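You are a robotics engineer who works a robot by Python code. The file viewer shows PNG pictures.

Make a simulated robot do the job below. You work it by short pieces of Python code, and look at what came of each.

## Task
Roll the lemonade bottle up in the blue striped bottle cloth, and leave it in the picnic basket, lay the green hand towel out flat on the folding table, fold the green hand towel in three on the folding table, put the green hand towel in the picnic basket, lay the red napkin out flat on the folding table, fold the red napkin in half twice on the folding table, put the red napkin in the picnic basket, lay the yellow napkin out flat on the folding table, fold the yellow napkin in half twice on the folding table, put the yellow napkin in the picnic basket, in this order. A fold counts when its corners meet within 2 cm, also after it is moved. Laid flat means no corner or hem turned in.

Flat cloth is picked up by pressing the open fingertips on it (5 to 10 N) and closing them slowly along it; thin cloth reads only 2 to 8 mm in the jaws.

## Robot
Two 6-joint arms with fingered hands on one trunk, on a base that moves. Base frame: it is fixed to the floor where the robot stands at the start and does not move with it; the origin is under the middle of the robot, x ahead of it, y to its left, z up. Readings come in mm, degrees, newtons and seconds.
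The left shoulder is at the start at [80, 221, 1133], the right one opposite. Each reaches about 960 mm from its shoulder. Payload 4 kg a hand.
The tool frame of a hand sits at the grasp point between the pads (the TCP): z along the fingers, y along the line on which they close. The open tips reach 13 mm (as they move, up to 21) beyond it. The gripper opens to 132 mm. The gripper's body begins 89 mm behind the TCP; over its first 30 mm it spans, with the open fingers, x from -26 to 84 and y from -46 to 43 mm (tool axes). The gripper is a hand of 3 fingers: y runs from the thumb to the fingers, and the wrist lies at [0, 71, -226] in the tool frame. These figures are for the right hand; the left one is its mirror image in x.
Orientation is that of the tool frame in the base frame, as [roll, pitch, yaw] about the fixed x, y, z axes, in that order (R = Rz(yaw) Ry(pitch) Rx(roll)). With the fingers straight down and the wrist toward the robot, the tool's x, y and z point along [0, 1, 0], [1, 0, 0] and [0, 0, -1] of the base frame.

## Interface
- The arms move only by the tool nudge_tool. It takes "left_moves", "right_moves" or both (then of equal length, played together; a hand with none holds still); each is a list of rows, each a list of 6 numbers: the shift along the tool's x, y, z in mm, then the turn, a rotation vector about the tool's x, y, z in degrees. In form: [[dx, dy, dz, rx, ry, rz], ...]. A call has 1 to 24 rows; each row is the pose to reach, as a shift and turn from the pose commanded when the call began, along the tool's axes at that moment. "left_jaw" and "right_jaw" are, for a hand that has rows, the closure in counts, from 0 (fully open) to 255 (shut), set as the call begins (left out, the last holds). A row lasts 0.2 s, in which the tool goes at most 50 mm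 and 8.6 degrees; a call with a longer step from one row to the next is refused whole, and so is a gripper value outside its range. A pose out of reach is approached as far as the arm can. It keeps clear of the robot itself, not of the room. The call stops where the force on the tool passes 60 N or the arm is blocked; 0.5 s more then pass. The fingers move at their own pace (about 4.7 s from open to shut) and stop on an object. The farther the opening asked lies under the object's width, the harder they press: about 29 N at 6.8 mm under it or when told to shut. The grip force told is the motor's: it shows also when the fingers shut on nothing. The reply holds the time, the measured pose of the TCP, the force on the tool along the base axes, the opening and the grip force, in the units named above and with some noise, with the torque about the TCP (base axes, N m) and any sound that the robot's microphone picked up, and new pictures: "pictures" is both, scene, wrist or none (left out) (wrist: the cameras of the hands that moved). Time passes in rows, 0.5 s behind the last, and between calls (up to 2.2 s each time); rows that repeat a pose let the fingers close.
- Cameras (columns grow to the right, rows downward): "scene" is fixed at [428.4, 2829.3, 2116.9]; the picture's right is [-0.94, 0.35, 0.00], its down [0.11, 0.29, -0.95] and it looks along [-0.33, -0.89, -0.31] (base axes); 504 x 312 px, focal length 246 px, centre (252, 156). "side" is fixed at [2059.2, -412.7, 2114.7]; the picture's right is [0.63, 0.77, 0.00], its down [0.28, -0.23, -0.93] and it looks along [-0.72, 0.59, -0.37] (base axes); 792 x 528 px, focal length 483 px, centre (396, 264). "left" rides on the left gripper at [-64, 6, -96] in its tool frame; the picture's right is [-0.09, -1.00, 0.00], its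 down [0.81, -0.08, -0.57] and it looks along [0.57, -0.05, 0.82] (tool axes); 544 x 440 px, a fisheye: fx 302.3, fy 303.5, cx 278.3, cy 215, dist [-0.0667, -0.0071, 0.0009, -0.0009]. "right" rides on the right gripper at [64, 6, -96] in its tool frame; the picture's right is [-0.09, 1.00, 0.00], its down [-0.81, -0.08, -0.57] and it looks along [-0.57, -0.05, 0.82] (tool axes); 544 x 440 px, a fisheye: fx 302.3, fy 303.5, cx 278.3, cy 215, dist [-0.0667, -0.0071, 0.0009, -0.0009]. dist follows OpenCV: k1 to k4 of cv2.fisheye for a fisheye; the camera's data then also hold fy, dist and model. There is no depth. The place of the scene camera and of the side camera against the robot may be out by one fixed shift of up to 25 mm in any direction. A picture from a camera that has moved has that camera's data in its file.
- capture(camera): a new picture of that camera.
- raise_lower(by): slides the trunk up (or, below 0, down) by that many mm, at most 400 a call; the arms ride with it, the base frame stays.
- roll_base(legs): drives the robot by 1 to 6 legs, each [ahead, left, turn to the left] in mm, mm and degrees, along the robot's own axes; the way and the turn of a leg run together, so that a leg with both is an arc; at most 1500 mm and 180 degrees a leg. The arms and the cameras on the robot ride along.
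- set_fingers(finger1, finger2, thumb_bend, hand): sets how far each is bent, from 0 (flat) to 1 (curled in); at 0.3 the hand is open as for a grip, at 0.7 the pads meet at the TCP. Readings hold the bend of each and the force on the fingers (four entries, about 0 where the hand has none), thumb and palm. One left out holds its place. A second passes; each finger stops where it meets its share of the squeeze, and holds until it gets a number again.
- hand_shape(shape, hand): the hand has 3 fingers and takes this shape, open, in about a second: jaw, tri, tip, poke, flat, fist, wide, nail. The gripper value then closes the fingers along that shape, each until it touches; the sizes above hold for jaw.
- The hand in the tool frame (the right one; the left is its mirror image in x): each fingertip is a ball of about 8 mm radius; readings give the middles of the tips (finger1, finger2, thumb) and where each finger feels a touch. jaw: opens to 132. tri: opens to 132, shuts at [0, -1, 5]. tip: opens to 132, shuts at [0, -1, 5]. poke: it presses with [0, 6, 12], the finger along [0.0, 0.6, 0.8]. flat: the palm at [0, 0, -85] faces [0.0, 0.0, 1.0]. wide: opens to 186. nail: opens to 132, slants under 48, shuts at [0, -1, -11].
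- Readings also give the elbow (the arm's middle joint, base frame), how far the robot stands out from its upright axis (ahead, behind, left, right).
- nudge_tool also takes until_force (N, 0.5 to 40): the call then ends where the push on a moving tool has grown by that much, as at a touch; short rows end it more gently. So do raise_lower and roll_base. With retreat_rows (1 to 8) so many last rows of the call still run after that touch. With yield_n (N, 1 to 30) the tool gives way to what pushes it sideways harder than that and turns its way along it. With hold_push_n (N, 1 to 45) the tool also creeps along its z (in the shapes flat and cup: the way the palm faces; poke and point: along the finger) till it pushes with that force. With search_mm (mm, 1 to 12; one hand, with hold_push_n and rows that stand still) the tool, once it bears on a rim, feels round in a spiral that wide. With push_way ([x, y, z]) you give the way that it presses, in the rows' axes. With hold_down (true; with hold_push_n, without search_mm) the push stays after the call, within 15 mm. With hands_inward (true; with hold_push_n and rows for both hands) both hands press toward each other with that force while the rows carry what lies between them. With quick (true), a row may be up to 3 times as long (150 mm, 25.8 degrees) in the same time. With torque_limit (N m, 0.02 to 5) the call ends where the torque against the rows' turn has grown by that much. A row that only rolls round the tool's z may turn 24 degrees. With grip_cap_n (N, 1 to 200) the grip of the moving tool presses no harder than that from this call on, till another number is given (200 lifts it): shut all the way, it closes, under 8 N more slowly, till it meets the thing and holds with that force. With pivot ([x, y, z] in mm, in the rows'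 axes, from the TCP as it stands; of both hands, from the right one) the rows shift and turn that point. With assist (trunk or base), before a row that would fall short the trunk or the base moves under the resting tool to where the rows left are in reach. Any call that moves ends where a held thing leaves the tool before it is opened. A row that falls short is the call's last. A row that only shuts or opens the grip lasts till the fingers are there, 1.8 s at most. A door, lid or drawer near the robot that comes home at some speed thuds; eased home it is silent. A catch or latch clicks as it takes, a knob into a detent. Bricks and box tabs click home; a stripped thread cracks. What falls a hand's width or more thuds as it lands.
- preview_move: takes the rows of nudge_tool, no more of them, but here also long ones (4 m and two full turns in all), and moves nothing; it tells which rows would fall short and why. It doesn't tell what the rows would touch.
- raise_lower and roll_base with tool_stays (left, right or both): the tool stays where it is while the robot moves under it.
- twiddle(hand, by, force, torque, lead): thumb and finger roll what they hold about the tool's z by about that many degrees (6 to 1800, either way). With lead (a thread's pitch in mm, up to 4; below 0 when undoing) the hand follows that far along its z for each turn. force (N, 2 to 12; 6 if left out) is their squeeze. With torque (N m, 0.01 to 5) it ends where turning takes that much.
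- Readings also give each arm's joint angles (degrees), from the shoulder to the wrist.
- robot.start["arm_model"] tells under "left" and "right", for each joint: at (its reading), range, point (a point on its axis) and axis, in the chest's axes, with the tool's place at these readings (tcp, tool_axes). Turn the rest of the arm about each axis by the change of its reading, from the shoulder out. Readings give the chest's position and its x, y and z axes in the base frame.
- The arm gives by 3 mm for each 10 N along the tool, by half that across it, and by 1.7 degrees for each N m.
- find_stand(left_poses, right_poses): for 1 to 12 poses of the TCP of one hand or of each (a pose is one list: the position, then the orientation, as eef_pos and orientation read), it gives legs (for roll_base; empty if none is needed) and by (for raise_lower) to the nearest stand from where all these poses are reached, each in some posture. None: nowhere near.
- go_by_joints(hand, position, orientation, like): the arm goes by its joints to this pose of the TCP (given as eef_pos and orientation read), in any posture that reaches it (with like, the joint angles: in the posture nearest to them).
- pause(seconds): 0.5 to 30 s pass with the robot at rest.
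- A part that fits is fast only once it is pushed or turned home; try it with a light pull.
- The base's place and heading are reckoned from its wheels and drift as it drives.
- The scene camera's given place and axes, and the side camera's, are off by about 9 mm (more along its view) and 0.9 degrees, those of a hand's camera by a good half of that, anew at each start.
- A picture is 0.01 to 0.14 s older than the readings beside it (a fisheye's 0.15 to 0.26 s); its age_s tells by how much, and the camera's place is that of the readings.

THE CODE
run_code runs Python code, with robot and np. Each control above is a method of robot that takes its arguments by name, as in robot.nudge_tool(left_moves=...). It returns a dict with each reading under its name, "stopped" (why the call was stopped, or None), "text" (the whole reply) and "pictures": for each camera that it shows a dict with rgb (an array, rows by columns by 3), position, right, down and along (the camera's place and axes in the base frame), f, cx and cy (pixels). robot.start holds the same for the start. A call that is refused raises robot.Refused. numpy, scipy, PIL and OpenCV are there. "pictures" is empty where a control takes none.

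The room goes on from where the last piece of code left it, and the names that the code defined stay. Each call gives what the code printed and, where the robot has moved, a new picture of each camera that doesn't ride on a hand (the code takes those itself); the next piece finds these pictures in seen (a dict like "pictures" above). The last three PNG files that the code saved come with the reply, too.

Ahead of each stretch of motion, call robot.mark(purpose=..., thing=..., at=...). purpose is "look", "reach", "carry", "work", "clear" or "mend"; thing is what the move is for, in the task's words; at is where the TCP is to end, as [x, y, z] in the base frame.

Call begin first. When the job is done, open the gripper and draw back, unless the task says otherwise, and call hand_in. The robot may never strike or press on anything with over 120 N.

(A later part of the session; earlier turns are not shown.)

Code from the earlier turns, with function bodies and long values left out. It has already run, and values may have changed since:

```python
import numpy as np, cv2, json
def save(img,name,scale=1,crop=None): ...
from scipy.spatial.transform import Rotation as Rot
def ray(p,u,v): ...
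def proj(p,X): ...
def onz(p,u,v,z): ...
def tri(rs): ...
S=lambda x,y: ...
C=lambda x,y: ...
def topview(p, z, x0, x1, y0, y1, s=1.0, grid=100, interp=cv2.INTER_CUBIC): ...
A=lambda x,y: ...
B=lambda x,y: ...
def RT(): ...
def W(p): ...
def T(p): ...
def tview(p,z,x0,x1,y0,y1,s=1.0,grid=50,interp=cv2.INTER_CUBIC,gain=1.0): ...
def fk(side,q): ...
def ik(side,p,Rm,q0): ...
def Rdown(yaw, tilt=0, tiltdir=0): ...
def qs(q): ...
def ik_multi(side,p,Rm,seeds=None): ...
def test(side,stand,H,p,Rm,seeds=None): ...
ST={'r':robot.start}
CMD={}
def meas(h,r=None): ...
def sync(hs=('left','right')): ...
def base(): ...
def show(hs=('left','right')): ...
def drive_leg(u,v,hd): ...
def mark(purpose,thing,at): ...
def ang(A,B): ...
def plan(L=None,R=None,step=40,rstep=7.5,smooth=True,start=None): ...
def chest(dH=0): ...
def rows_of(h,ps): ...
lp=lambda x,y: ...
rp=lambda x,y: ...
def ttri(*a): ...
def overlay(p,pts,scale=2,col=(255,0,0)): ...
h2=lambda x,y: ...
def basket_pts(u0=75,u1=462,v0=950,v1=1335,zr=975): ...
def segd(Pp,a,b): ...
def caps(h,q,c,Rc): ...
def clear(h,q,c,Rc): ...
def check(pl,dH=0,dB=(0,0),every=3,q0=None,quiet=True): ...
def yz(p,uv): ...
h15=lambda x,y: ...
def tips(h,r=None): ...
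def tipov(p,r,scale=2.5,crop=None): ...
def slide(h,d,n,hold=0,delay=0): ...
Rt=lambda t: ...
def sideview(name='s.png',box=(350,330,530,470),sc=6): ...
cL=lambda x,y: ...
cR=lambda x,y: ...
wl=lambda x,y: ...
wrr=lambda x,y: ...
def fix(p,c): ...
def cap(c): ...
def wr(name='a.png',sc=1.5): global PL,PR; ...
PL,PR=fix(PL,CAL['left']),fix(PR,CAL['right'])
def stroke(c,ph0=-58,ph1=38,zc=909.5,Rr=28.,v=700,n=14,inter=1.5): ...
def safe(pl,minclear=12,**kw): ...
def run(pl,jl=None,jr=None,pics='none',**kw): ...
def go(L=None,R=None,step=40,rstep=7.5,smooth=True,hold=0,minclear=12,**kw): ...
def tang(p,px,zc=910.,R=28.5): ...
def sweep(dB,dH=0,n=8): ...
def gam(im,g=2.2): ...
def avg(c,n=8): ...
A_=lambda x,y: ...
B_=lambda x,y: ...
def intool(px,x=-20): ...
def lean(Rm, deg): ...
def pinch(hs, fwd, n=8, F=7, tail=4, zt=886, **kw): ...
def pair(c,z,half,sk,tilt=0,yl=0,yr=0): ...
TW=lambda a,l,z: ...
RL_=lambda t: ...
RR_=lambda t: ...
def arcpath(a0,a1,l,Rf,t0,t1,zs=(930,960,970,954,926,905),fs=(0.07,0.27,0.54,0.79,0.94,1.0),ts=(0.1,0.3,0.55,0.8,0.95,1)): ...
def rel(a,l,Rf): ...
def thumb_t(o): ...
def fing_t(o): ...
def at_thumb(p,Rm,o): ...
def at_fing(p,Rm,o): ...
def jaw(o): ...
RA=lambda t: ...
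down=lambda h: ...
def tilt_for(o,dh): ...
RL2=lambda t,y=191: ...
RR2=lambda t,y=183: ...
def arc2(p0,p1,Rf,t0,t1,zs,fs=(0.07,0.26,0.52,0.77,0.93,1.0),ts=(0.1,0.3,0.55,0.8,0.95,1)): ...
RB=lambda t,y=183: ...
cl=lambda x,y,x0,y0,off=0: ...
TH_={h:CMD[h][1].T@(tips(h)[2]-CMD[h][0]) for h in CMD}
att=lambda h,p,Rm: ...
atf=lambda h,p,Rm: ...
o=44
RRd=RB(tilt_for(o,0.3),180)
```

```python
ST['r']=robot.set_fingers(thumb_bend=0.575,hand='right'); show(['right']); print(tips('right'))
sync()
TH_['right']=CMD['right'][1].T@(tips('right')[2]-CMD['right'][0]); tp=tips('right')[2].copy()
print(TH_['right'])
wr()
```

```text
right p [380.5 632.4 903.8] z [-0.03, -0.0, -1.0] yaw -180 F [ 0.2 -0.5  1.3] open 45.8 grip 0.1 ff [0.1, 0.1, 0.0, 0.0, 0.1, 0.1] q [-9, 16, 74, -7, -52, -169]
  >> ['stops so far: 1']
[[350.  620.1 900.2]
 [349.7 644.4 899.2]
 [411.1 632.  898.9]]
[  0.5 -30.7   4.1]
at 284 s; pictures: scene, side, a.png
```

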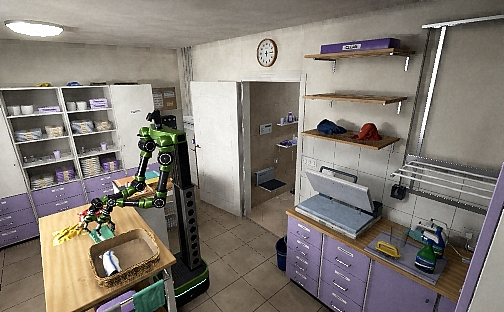

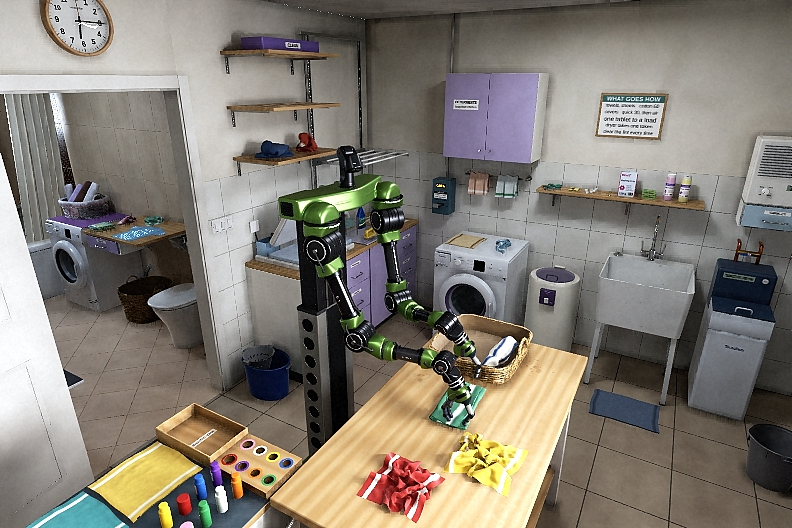

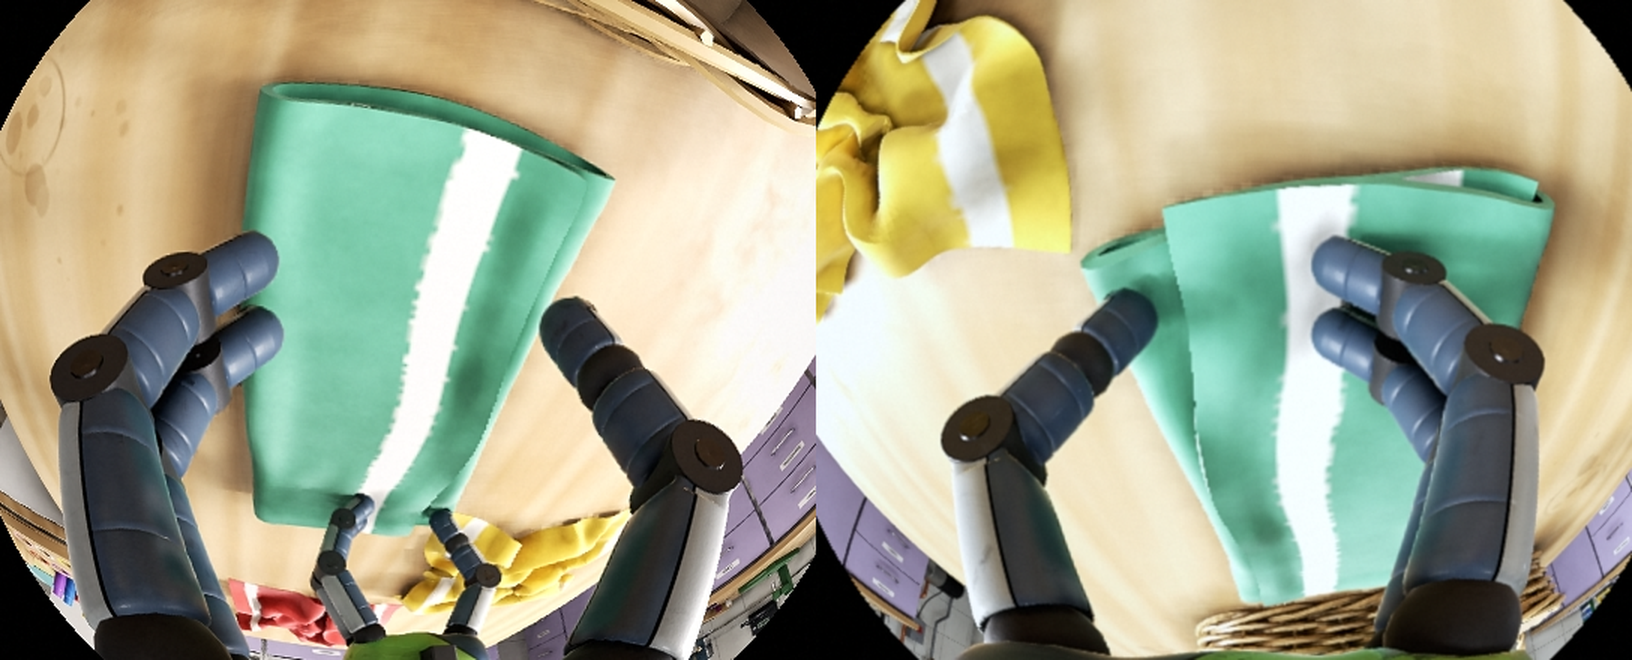

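```python
def go2(*a,**k):
    try: return go(*a,**k)
    except RuntimeError as e:
        if 'left the tool' in str(ST['r']['stopped']): return go(*a,**k)
        raise
RLc=RB(-10,186); RRe=RB(-12,180)
mark('mend','green hand towel',[326,835,912])
go2([at_thumb((366,838,915),RLc,69)],[att('right',tp+[0,0,-0.5],RRe)],step=14,rstep=4,minclear=-2)
go([at_thumb((366,838,890),RLc,69)],step=3,until_force=3,minclear=-12)
run({h:[CMD[h]]*3 for h in CMD},hold_push_n=2.5); show(); print(tips('left'),tips('right')); sync()
for h in CMD: CMD[h]=(CMD[h][0]-[0,0,0.8],CMD[h][1])
wr('b.png')
run(safe({'left':slide('left',(2,7,0),4,1)},-10)); show(); print(tips('left'),tips('right'))
wr()
im=np.hstack([tview(PL,893,230,460,580,910,2.4),tview(PR,893,230,460,580,910,2.4)]); save(im,'c.png')
```

```text
left rows 4 worst 0.0@3 maxjump 4 end [-21, 17, 78, -14, -68, -152] clear 49 cam/basket
right rows 4 worst 0.0@3 maxjump 3 end [-8, 24, 65, -4, -61, -170] clear 90 hand/table
  arm-arm 84 fore/fore
STOPPED stopped in row 4 (right hand): the held thing left the tool; the commanded pose is now the measured one
left p [325.2 833.5 926.6] z [-0.17, -0.02, -0.99] yaw -174 F [-0.8  0.5 -0.1] open 69.4 grip 0.1 ff [0.0, 0.0, 0.1, 0.0, 0.1, 0.1] q [-21, 16, 79, -14, -68, -152]
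right p [382.3 632.4 908. ] z [-0.21, 0.0, -0.98] yaw -180 F [-0.2  0.2  0.6] open 46.3 grip 0.1 ff [0.1, 0.0, 0.1, 0.0, 0.1, 0.0] q [-8, 23, 66, -4, -61, -170]
  >> ["left joints allow a turn about the tool's z of: [10.0, -130.0]", "right joints allow a turn about the tool's z of: [90.0, 0.0]", 'stops so far: 1', 'stopped in row 4 (right hand): the held thing left the tool; the commanded pose is now the measured one']
left rows 1 worst 0.0@0 maxjump 1 end [-21, 16, 78, -14, -68, -152] clear 49 cam/basket
right rows 1 worst 0.0@0 maxjump 0 end [-8, 23, 65, -4, -61, -170] clear 91 hand/table
  arm-arm 86 fore/fore
left rows 9 worst 0.0@2 maxjump 1 end [-21, 17, 74, -14, -64, -151] clear 30 cam/basket
  arm-arm 86 fore/fore
left p [324.6 833.6 908.5] z [-0.17, -0.02, -0.99] yaw -174 F [-2.3  0.1  2.5] open 69.4 grip 0.0 ff [0.0, 0.0, 0.0, 0.0, 0.0, 0.1] q [-21, 16, 76, -14, -65, -151]
right p [381.1 632.2 906.3] z [-0.21, 0.0, -0.98] yaw -180 F [-0.5 -0.5  1.4] open 46.3 grip 0.1 ff [0.0, 0.0, 0.0, 0.0, 0.0, 0.0] q [-8, 23, 65, -4, -61, -170]
  >> ["left joints allow a turn about the tool's z of: [10.0, -110.0]", "right joints allow a turn about the tool's z of: [80.0, 0.0]", 'stops so far: 1']
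[[280.1 841.  911.1]
 [283.  817.3 910.6]
 [367.6 837.9 896.9]] [[350.4 620.1 908.3]
 [350.1 644.4 907.4]
 [410.3 631.8 895.9]]
left rows 5 worst 0.0@0 maxjump 1 end [-20, 17, 75, -14, -64, -151] clear 30 cam/basket
  arm-arm 87 fore/fore
left p [326.1 840.2 908.9] z [-0.17, -0.02, -0.99] yaw -174 F [-1.3 -1.3  2.1] open 69.7 grip 0.0 ff [0.0, 0.0, 0.1, 0.1, 0.1, 0.1] q [-20, 16, 76, -14, -65, -152]
right p [381.4 632.4 906.3] z [-0.21, 0.0, -0.98] yaw -180 F [-0.5 -0.1  1.5] open 46.2 grip 0.2 ff [0.0, 0.0, 0.0, 0.0, 0.0, 0.0] q [-8, 23, 65, -4, -61, -170]
  >> ["left joints allow a turn about the tool's z of: [10.0, -110.0]", 'stops so far: 1']
[[281.5 847.7 911.5]
 [284.4 824.  911. ]
 [369.  844.5 897.3]] [[350.7 620.3 908.3]
 [350.4 644.6 907.4]
 [410.6 632.  895.9]]
at 291 s; pictures: scene, side, b.png, a.png, c.png
```

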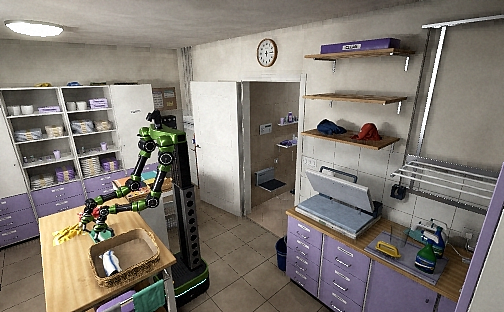

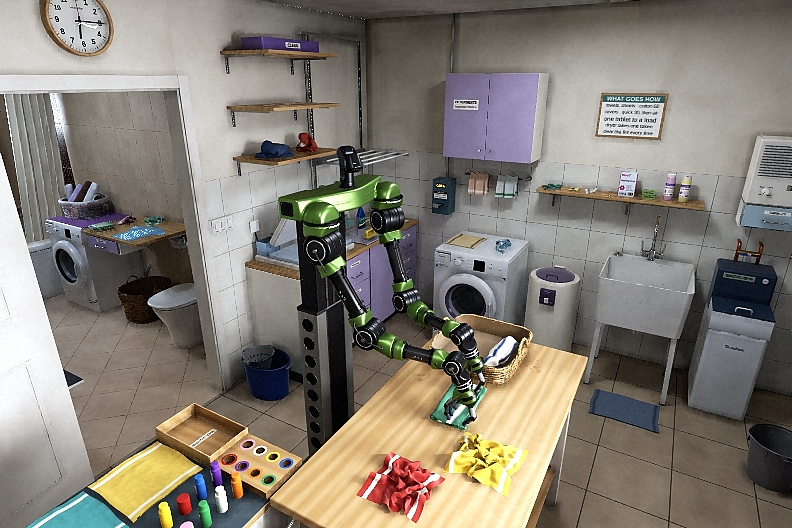

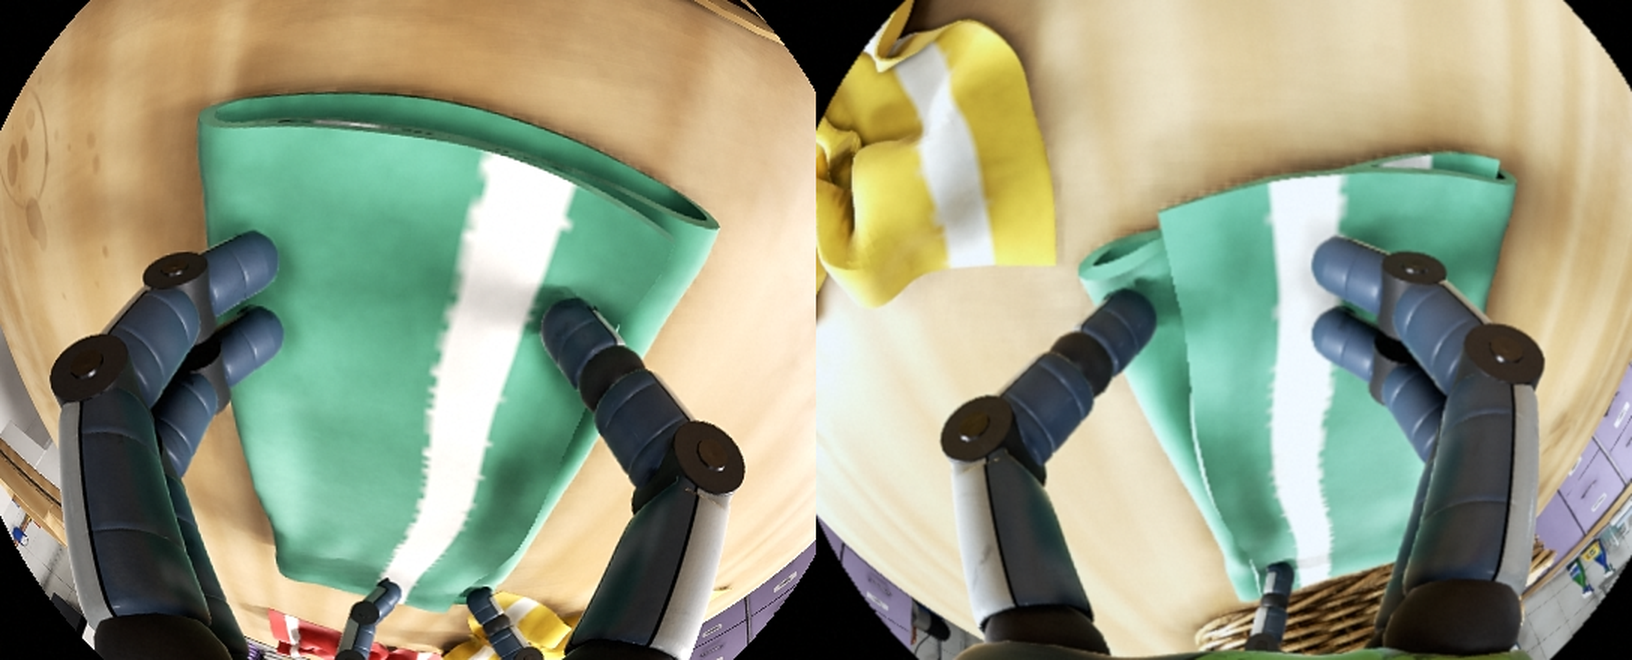

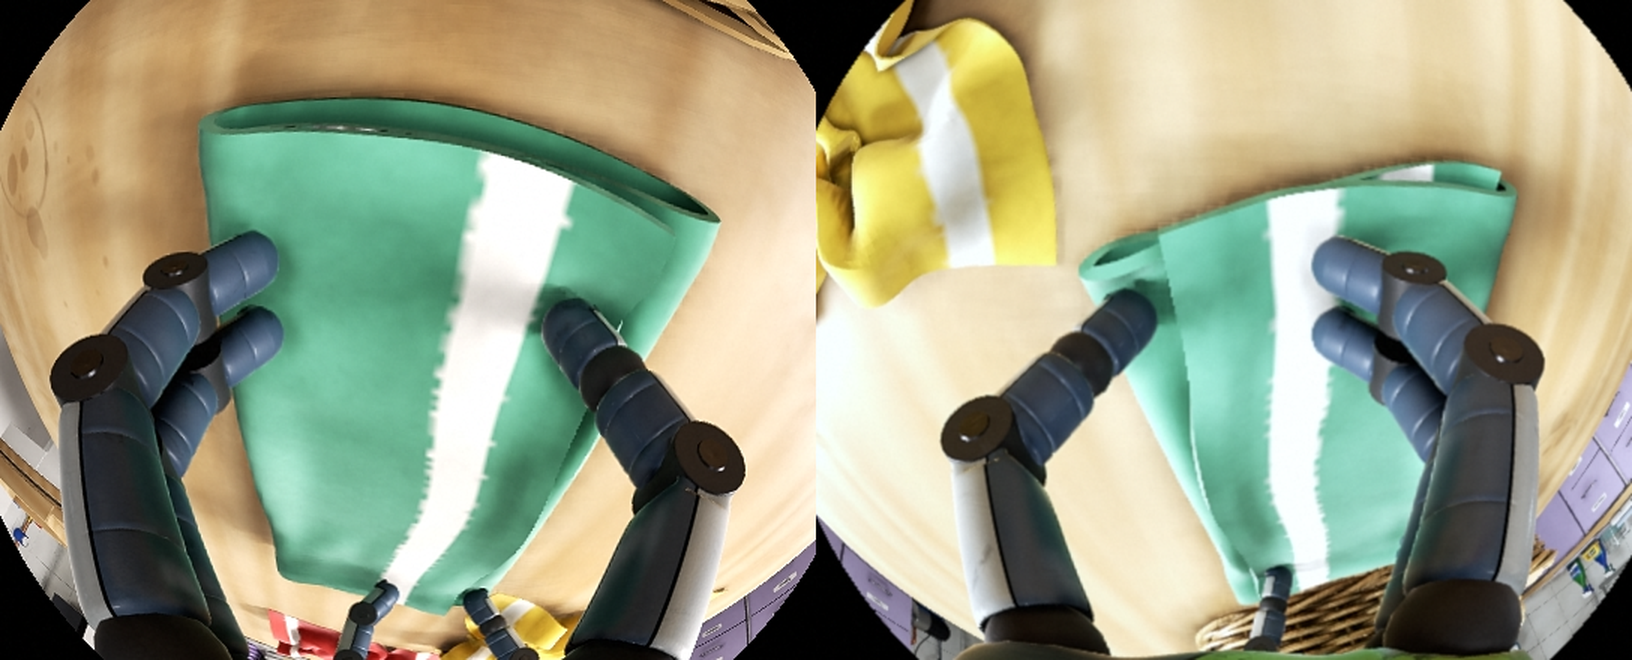

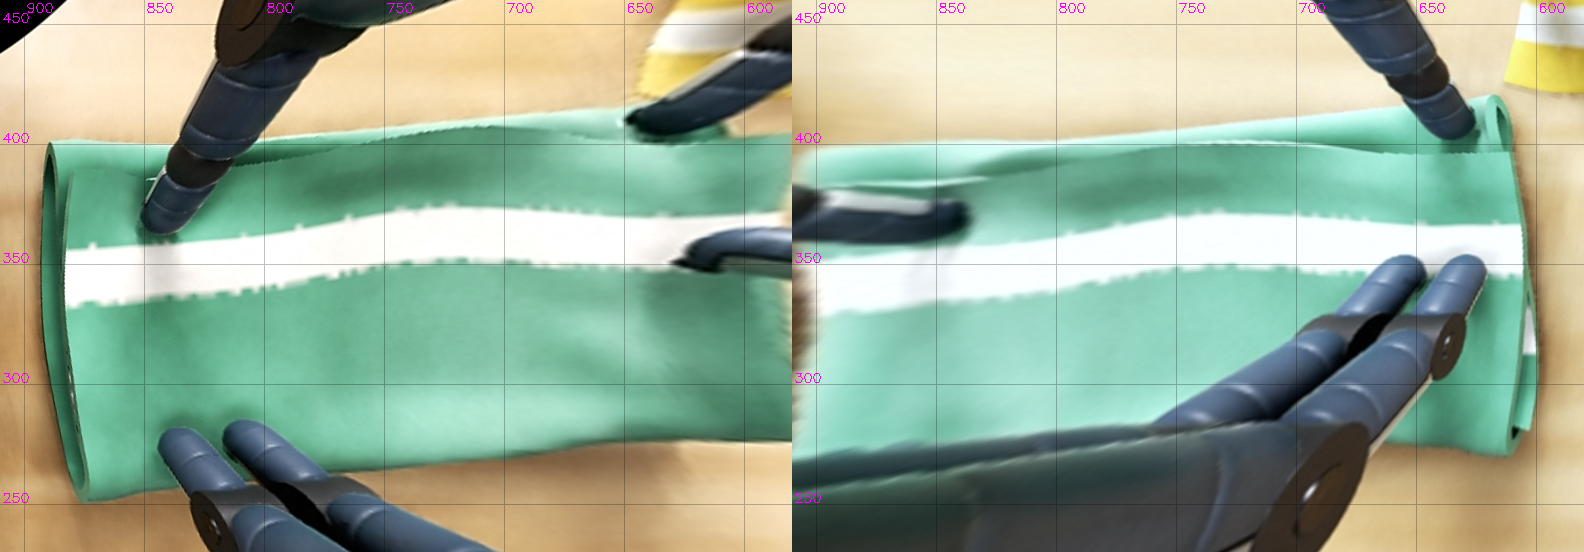

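```python
mark('mend','green hand towel',[380,632,903])
ST['r']=robot.set_fingers(finger1=0.615,finger2=0.615,hand='right')
t=tips('right'); print(t)
p,Rm=meas('right'); tl=(t-p)@Rm; tp=t[2].copy()
from scipy.optimize import fsolve
def Rr(x): return Rot.from_euler('x',x[1],degrees=True).as_matrix()@RB(x[0],180)
def f(x):
    w=(tl-tl[2])@Rr(x).T+tp
    return [w[0,2]-903.0,w[1,2]-905.0]
x=fsolve(f,[-8,3]); print(x); RRf=Rr(x)
TH_['right']=tl[2]
go2(R=[att('right',tp+[0,0,-0.6],RRf)],step=3,rstep=2.5,minclear=-12); show(); print(tips('right'))
wr('b.png')
ST['r']=robot.set_fingers(finger1=0.665,hand='right'); show(['right']); print(tips('right'))
wr()
save(tview(PR,893,230,460,580,750,3.5),'c.png')
```

```text
[[358.2 620.5 906.4]
 [358.3 644.9 906.3]
 [410.5 631.9 895.9]]
[-9.4  5. ]
right rows 3 worst 2.9@2 maxjump 2 end [-6, 21, 68, 1, -58, -172] clear 87 hand/table
  arm-arm 99 fore/fore
Traceback (most recent call last):
  File "code101", line 12, in <module>
    go2(R=[att('right',tp+[0,0,-0.6],RRf)],step=3,rstep=2.5,minclear=-12); show(); print(tips('right'))
    ~~~^^^^^^^^^^^^^^^^^^^^^^^^^^^^^^^^^^^^^^^^^^^^^^^^^^^^^^^^^^^^^^^^^^
  File "code100", line 2, in go2
    try: return go(*a,**k)
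                ~~^^^^^^^^
  File "code32", line 33, in go
    return run(safe(pl,minclear),**kw)
               ~~~~^^^^^^^^^^^^^
  File "code32", line 11, in safe
    if float(w[w.index('worst')+1].split('@')[0])>2.5 or float(w[w.index('clear')+1])<minclear or float(w[w.index('maxjump')+1])>28: raise RuntimeError('plan not ok')
                                                                                                                                     ^^^^^^^^^^^^^^^^^^^^^^^^^^^^^^^^^
RuntimeError: plan not ok
at 293 s; pictures: scene, side
```

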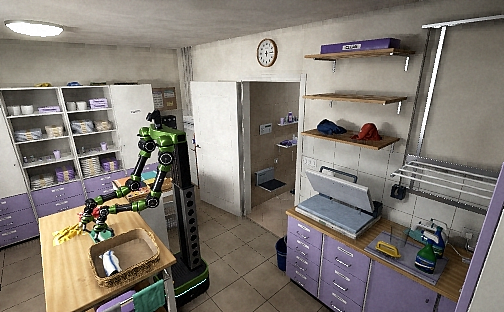

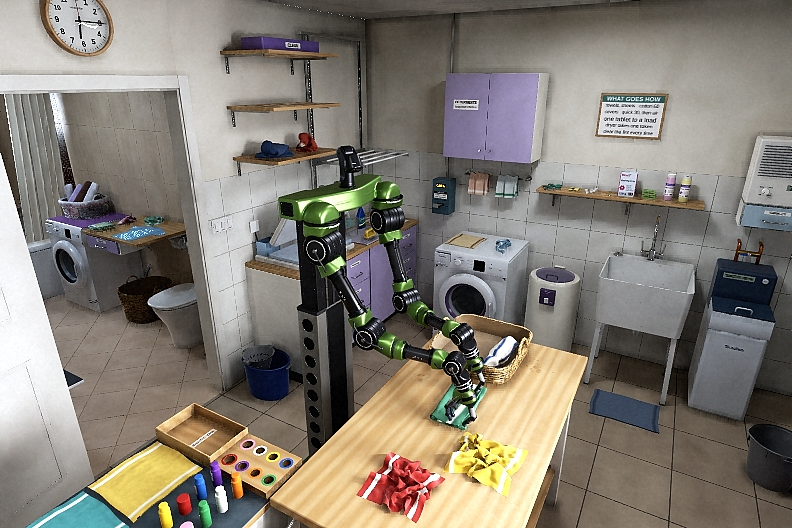

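```python
def Rr(x): return Rot.from_euler('x',x[1],degrees=True).as_matrix()@RB(x[0],177)
x=fsolve(f,[-8,3]); print(x); RRf=Rr(x)
go2(R=[att('right',tp+[0,0,-0.6],RRf)],step=3,rstep=2.5,minclear=-12); show(); print(tips('right'))
wr('b.png')
ST['r']=robot.set_fingers(finger1=0.665,hand='right'); show(['right']); print(tips('right'))
wr()
save(tview(PR,893,230,460,580,750,3.5),'c.png')
```

```text
[-9.1  5. ]
right rows 3 worst 0.0@2 maxjump 1 end [-6, 21, 68, -1, -58, -169] clear 87 hand/table
  arm-arm 98 fore/fore
left p [326.6 840.3 908.8] z [-0.17, -0.02, -0.99] yaw -174 F [-1.1 -1.6  3.1] open 69.7 grip 0.0 ff [0.0, 0.0, 0.1, 0.0, 0.1, 0.0] q [-20, 16, 76, -14, -65, -152]
right p [380.4 633.6 905. ] z [-0.16, 0.09, -0.98] yaw 178 F [-0.9 -0.4  1.1] open 39.4 grip 0.0 ff [0.0, 0.0, 0.0, 0.1, 0.0, 0.1] q [-6, 21, 69, -1, -58, -169]
  >> ["right joints allow a turn about the tool's z of: [100.0, 0.0]", 'stops so far: 1']
[[356.8 622.9 903. ]
 [358.1 647.2 905. ]
 [410.  632.4 895.9]]
right p [380.6 633.6 905.2] z [-0.16, 0.09, -0.98] yaw 178 F [-0.7 -0.3  1.3] open 32.3 grip 0.1 ff [0.0, 0.1, 0.0, 0.0, 0.0, 0.0] q [-6, 21, 69, -1, -58, -169]
  >> ['stops so far: 1']
[[362.8 622.9 901.8]
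 [358.2 647.3 905.2]
 [410.2 632.5 896.1]]
at 296 s; pictures: scene, side, b.png, a.png, c.png
```

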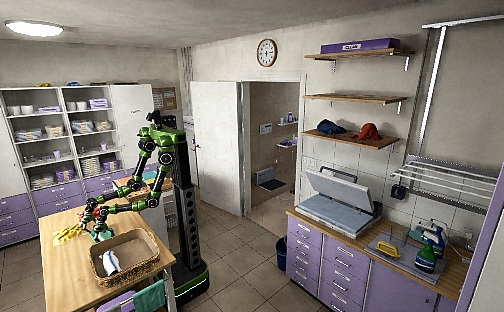

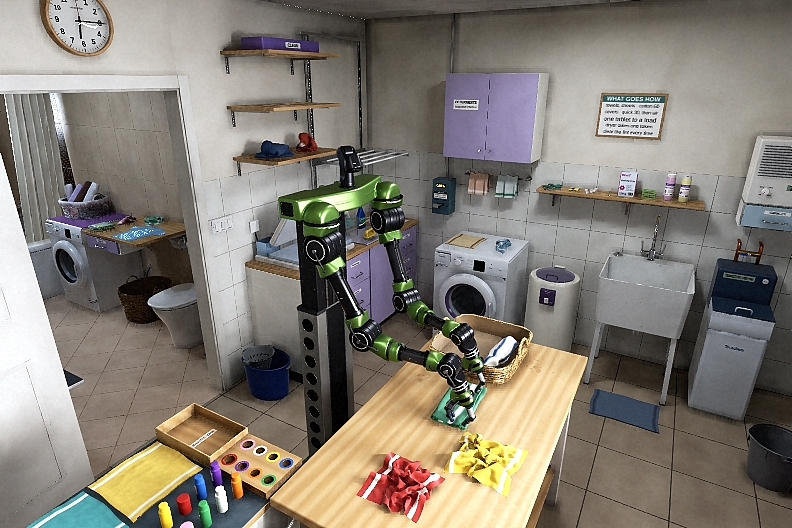

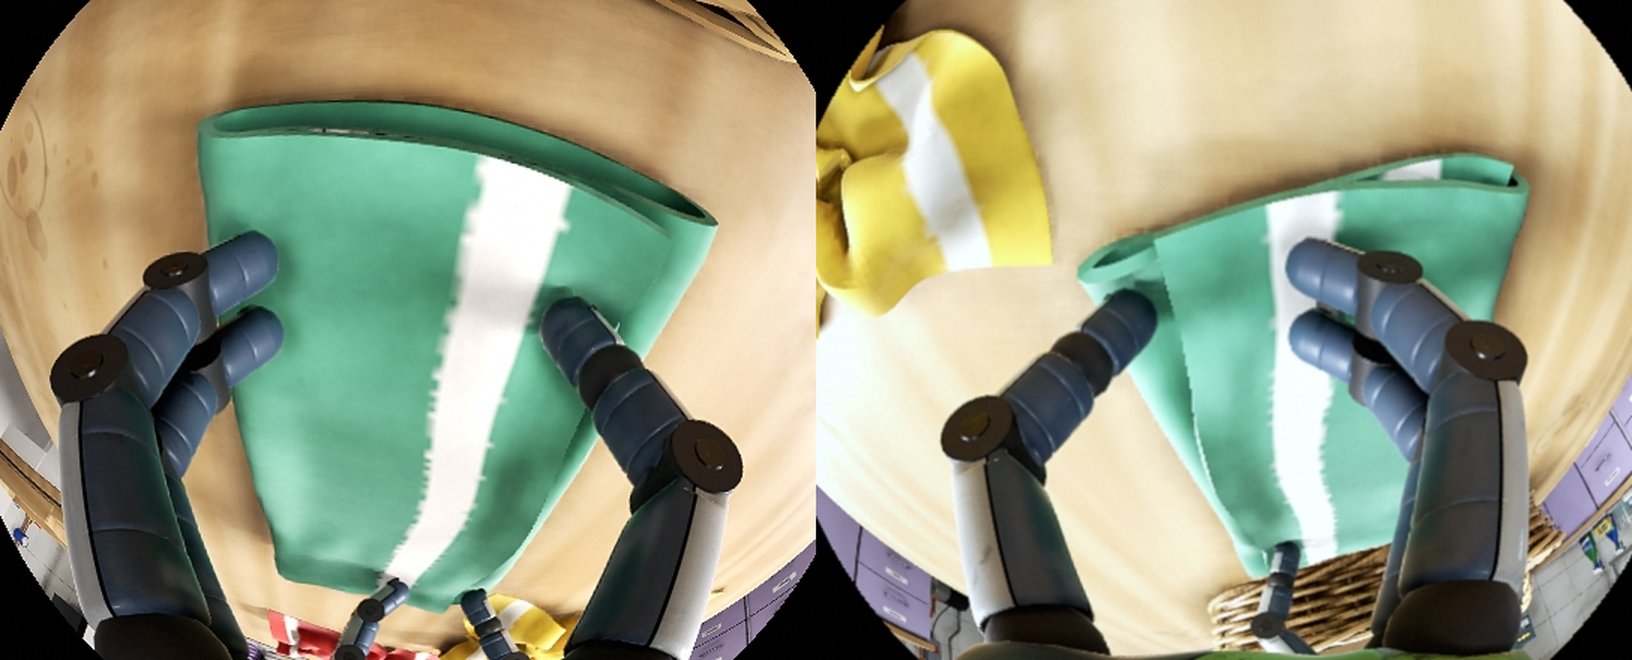

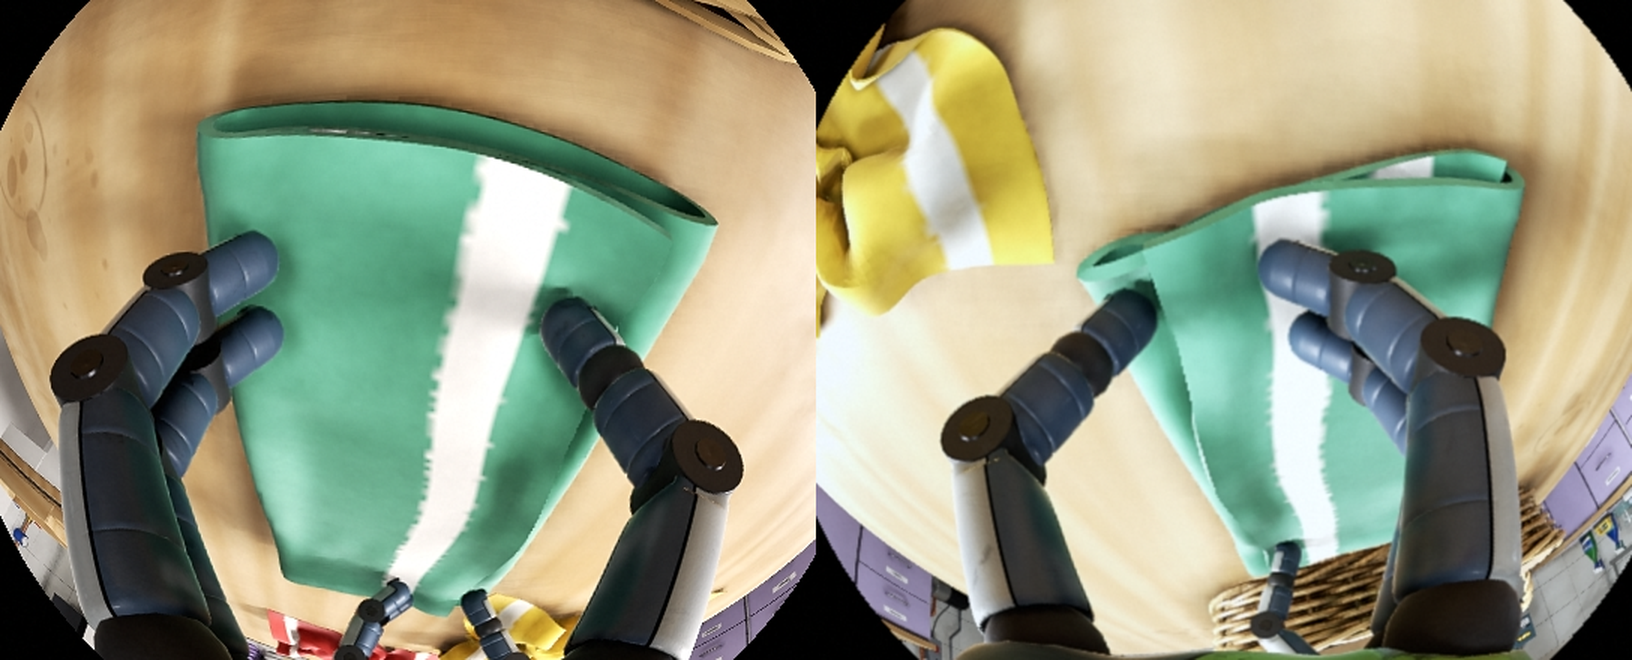

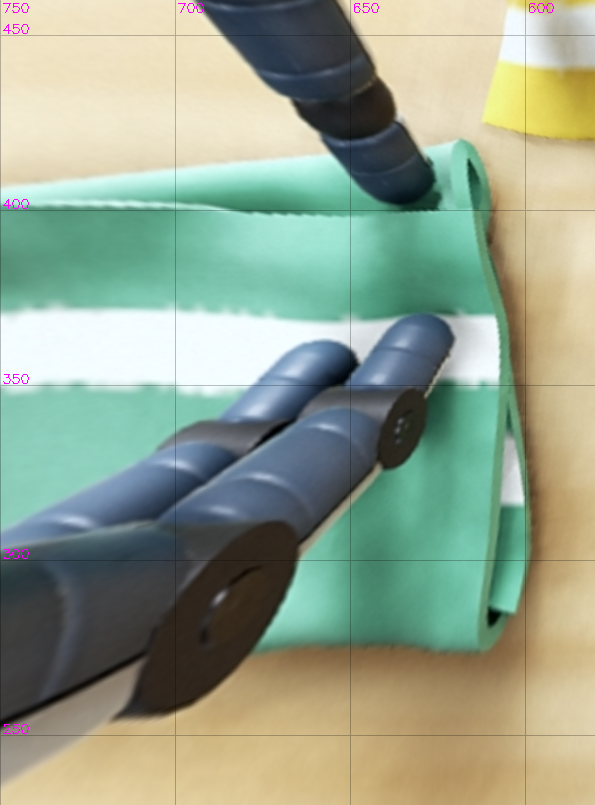

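```python
sync(['right'])
p,Rm=CMD['right']
b=base(); H=chest()[0][2]
for yw,ro in((181,0),(183,0),(184,-4),(186,-6),(188,-8)):
    Rq=Rot.from_euler('x',ro,degrees=True).as_matrix()@RB(5.5,yw)
    print(yw,ro,test('right',b[:2],H,(349,616,902),Rq))
mark('mend','green hand towel',[349,616,915])
go2(R=[(p+[0,0,8],Rm),(p+[-12,-6,20],RB(0,179))],step=8,rstep=4,minclear=-12)
ST['r']=robot.set_fingers(finger1=0.53,finger2=0.15,thumb_bend=0.53,hand='right'); show(); print(tips('right'),ST['r']['right_fingertips'])
wr()
save(tview(PR,890,230,460,580,750,3.5),'c.png')
```

```text
181 0 [-8, 7, 84, -7, -46, -170] e=0 elbow=[ -82.  568. 1152.]
183 0 [-8, 7, 84, -6, -46, -172] e=5 elbow=[ -83.  568. 1152.]
184 -4 [-9, 7, 84, -10, -46, -172] e=2 elbow=[ -81.  570. 1153.]
186 -6 [-11, 7, 83, -12, -46, -172] e=7 elbow=[ -80.  572. 1153.]
188 -8 [-12, 7, 83, -14, -46, -172] e=13 elbow=[ -79.  574. 1153.]
right rows 4 worst 0.0@3 maxjump 4 end [-9, 13, 82, -8, -55, -168] clear 96 hand/table
  arm-arm 88 fore/fore
STOPPED stopped in row 4 (right hand): the held thing left the tool; the commanded pose is now the measured one
left p [326.4 840.5 909.5] z [-0.16, -0.02, -0.99] yaw -174 F [-1.6 -0.9  1.7] open 69.8 grip 0.0 ff [0.0, 0.0, 0.0, 0.0, 0.1, 0.0] q [-20, 16, 76, -14, -65, -152]
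right p [373.4 629.8 922.8] z [-0.04, 0.03, -1.0] yaw 178 F [ 0.1 -0.3 -0.4] open 31.9 grip 0.0 ff [0.1, 0.1, 0.0, 0.0, 0.1, 0.0] q [-8, 15, 79, -6, -57, -168]
  >> ["right joints allow a turn about the tool's z of: [190.0, 0.0]", 'stops so far: 1', 'stopped in row 4 (right hand): the held thing left the tool; the commanded pose is now the measured one']
right rows 5 worst 0.0@1 maxjump 5 end [-9, 13, 82, -8, -55, -168] clear 96 hand/table
  arm-arm 89 fore/fore
left p [326.7 840.3 909.2] z [-0.16, -0.02, -0.99] yaw -174 F [-1.1  0.3  2.3] open 69.7 grip 0.0 ff [0.1, 0.0, 0.1, 0.0, 0.0, 0.0] q [-20, 16, 76, -14, -65, -152]
right p [368.6 628.  925.2] z [0.0, 0.01, -1.0] yaw 179 F [-0.4 -0.6 -0.1] open 58.8 grip 0.1 ff [0.0, 0.0, 0.0, 0.0, 0.0, 0.0] q [-9, 13, 82, -8, -55, -168]
  >> ['stops so far: 1']
[[333.3 616.9 920.1]
 [285.8 641.4 924.6]
 [406.2 626.3 921.6]] [[11.7, 35.1, 5.0], [-12.0, 83.0, 0.7], [1.0, -37.6, 3.6]]
at 300 s; pictures: scene, side, a.png, c.png
```

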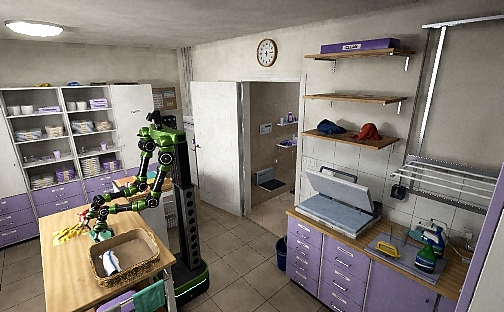

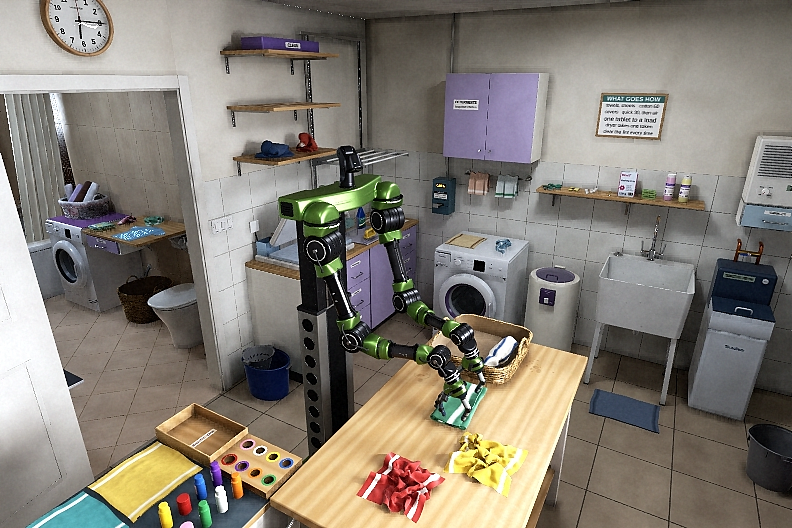

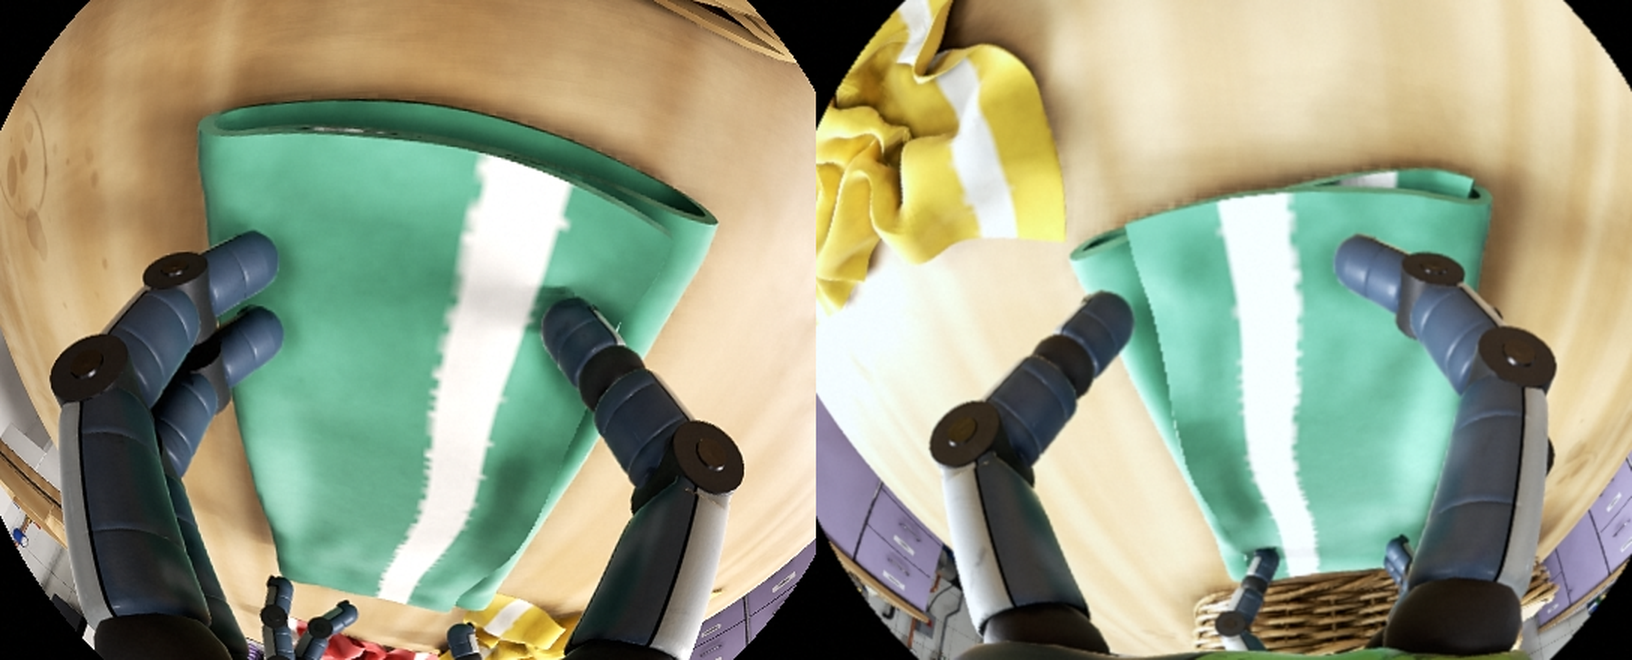

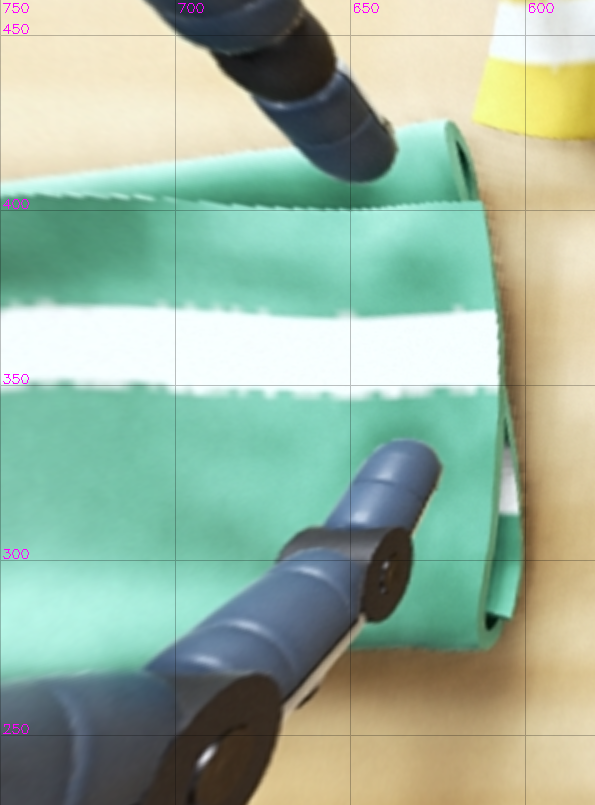

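```python
sync(['right']); p,Rm=CMD['right']; tl=np.array(ST['r']['right_fingertips'])
def Rr(t): return Rot.from_euler('x',-3.5,degrees=True).as_matrix()@RB(t,182.5)
t=fsolve(lambda t:((tl[2]-tl[0])@Rr(t[0]).T)[2]-5.0,[4])[0]; RRg=Rr(t); print(t)
at1=lambda q:(np.array(q,float)-RRg@tl[0],RRg)
go2(R=[at1((309,600.5,912)),at1((308,600.5,903))],step=[12,5],rstep=3,minclear=-12); show(['right']); print(tips('right'),ST['r']['right_fingertips'])
wr(); save(avg('right',8),'b.png',4,(180,90,440,260))
```

```text
3.5165246342276104
right rows 5 worst 0.0@3 maxjump 3 end [-9, 7, 86, -9, -50, -172] clear 94 hand/table
  arm-arm 93 fore/fore
right p [342.1 613.7 909.4] z [0.06, -0.06, -1.0] yaw -177 F [-0.  -0.9  0.3] open 58.9 grip 0.1 ff [0.0, 0.1, 0.1, 0.0, 0.1, 0.1] q [-9, 6, 87, -9, -50, -172]
  >> ["right joints allow a turn about the tool's z of: [140.0, 0.0]", 'stops so far: 1']
[[307.9 599.9 903.2]
 [252.6 621.4 906.3]
 [379.8 614.4 908. ]] [[11.7, 35.1, 5.0], [-12.1, 89.0, -2.8], [1.0, -37.6, 3.6]]
at 302 s; pictures: scene, side, a.png, b.png
```

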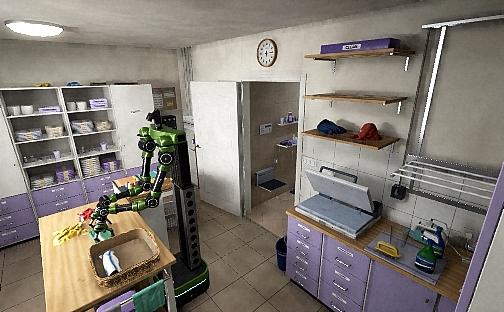

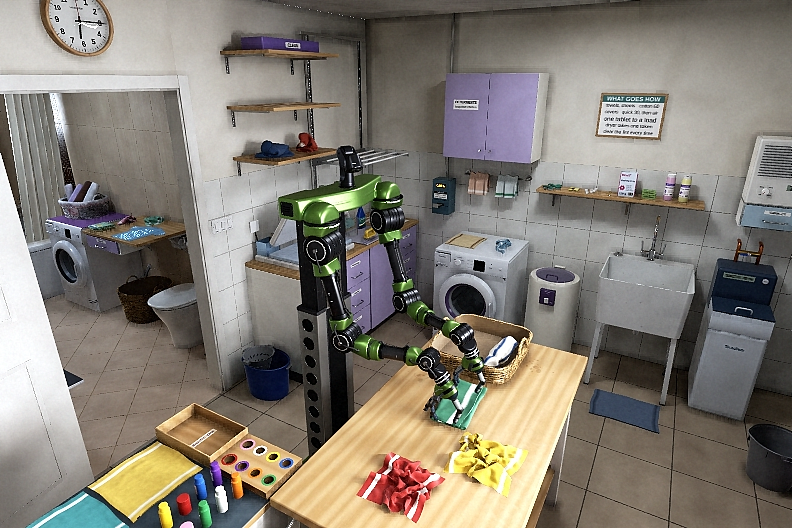

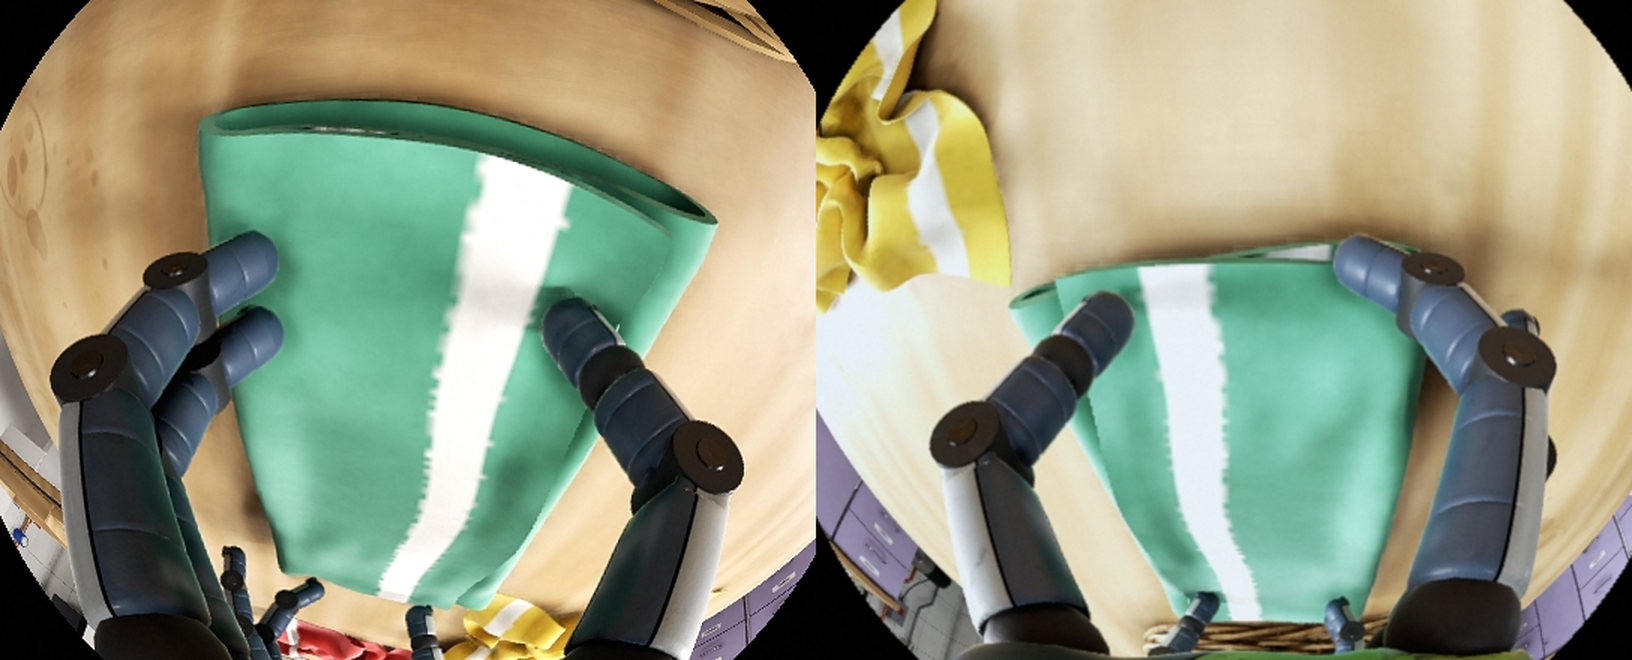

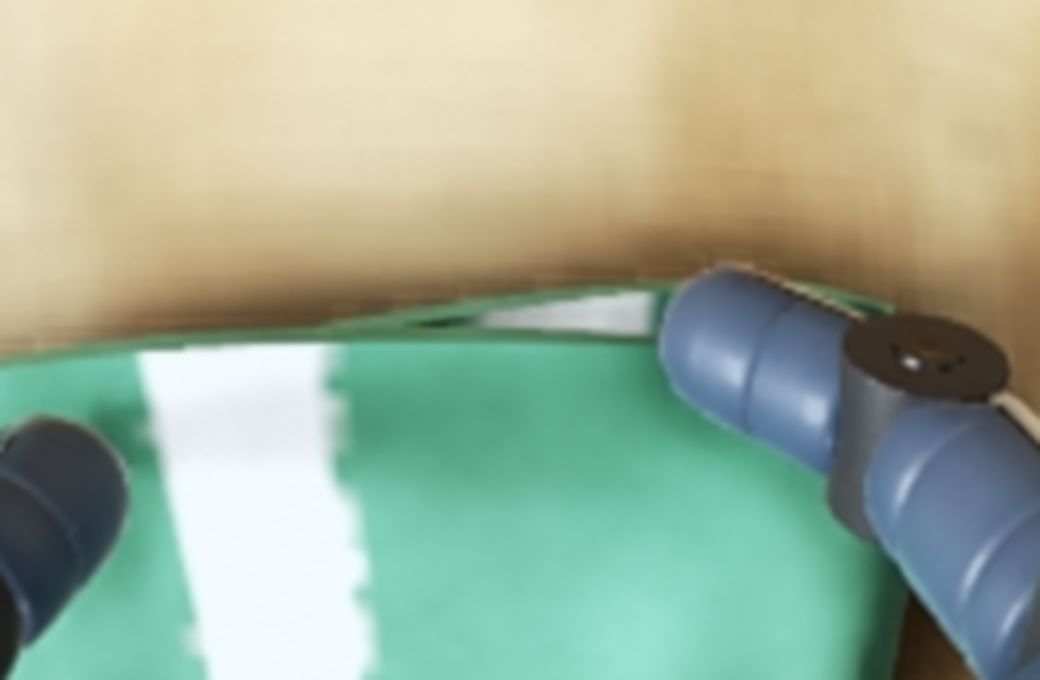

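```python
go2(R=[at1((308,597,901)),at1((308,597.5,897.8)),at1((308,601.8,897.5))],step=3,smooth=False,minclear=-12)
go(R=[at1((308,601.8,886))],step=2,until_force=3,minclear=-14)
run({'right':[CMD['right']]*3},hold_push_n=4); show(['right']); print(tips('right'))
save(avg('right',6),'b.png',4,(150,90,460,260))
ST['r']=robot.set_fingers(thumb_bend=0.43,hand='right'); show(['right']); print(tips('right'))
wr(); save(avg('right',6),'c.png',4,(150,90,460,260))
```

```text
right rows 4 worst 0.0@1 maxjump 1 end [-9, 7, 85, -10, -49, -171] clear 88 hand/table
  arm-arm 96 fore/fore
right rows 6 worst 0.0@2 maxjump 1 end [-9, 7, 83, -10, -47, -171] clear 77 hand/table
  arm-arm 96 fore/fore
right p [342.5 615.  899.4] z [0.06, -0.06, -1.0] yaw -177 F [-0.6 -0.2  2.5] open 58.6 grip 0.0 ff [0.0, 0.1, 0.1, 0.1, 0.0, 0.1] q [-9, 6, 85, -10, -48, -171]
  >> ["right joints allow a turn about the tool's z of: [150.0, 0.0]", 'stops so far: 1']
[[308.4 601.3 893.1]
 [253.  622.7 896.1]
 [380.2 615.7 898.1]]
right p [342.3 615.1 899.1] z [0.06, -0.06, -1.0] yaw -177 F [-1.1 -0.6  2.4] open 74.2 grip 0.0 ff [0.0, 0.0, 0.1, 0.0, 0.0, 0.0] q [-9, 6, 85, -10, -48, -171]
  >> ['stops so far: 1']
[[308.2 601.3 892.8]
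 [252.8 622.8 895.8]
 [395.4 617.6 896.9]]
at 306 s; pictures: scene, side, b.png, a.png, c.png
```

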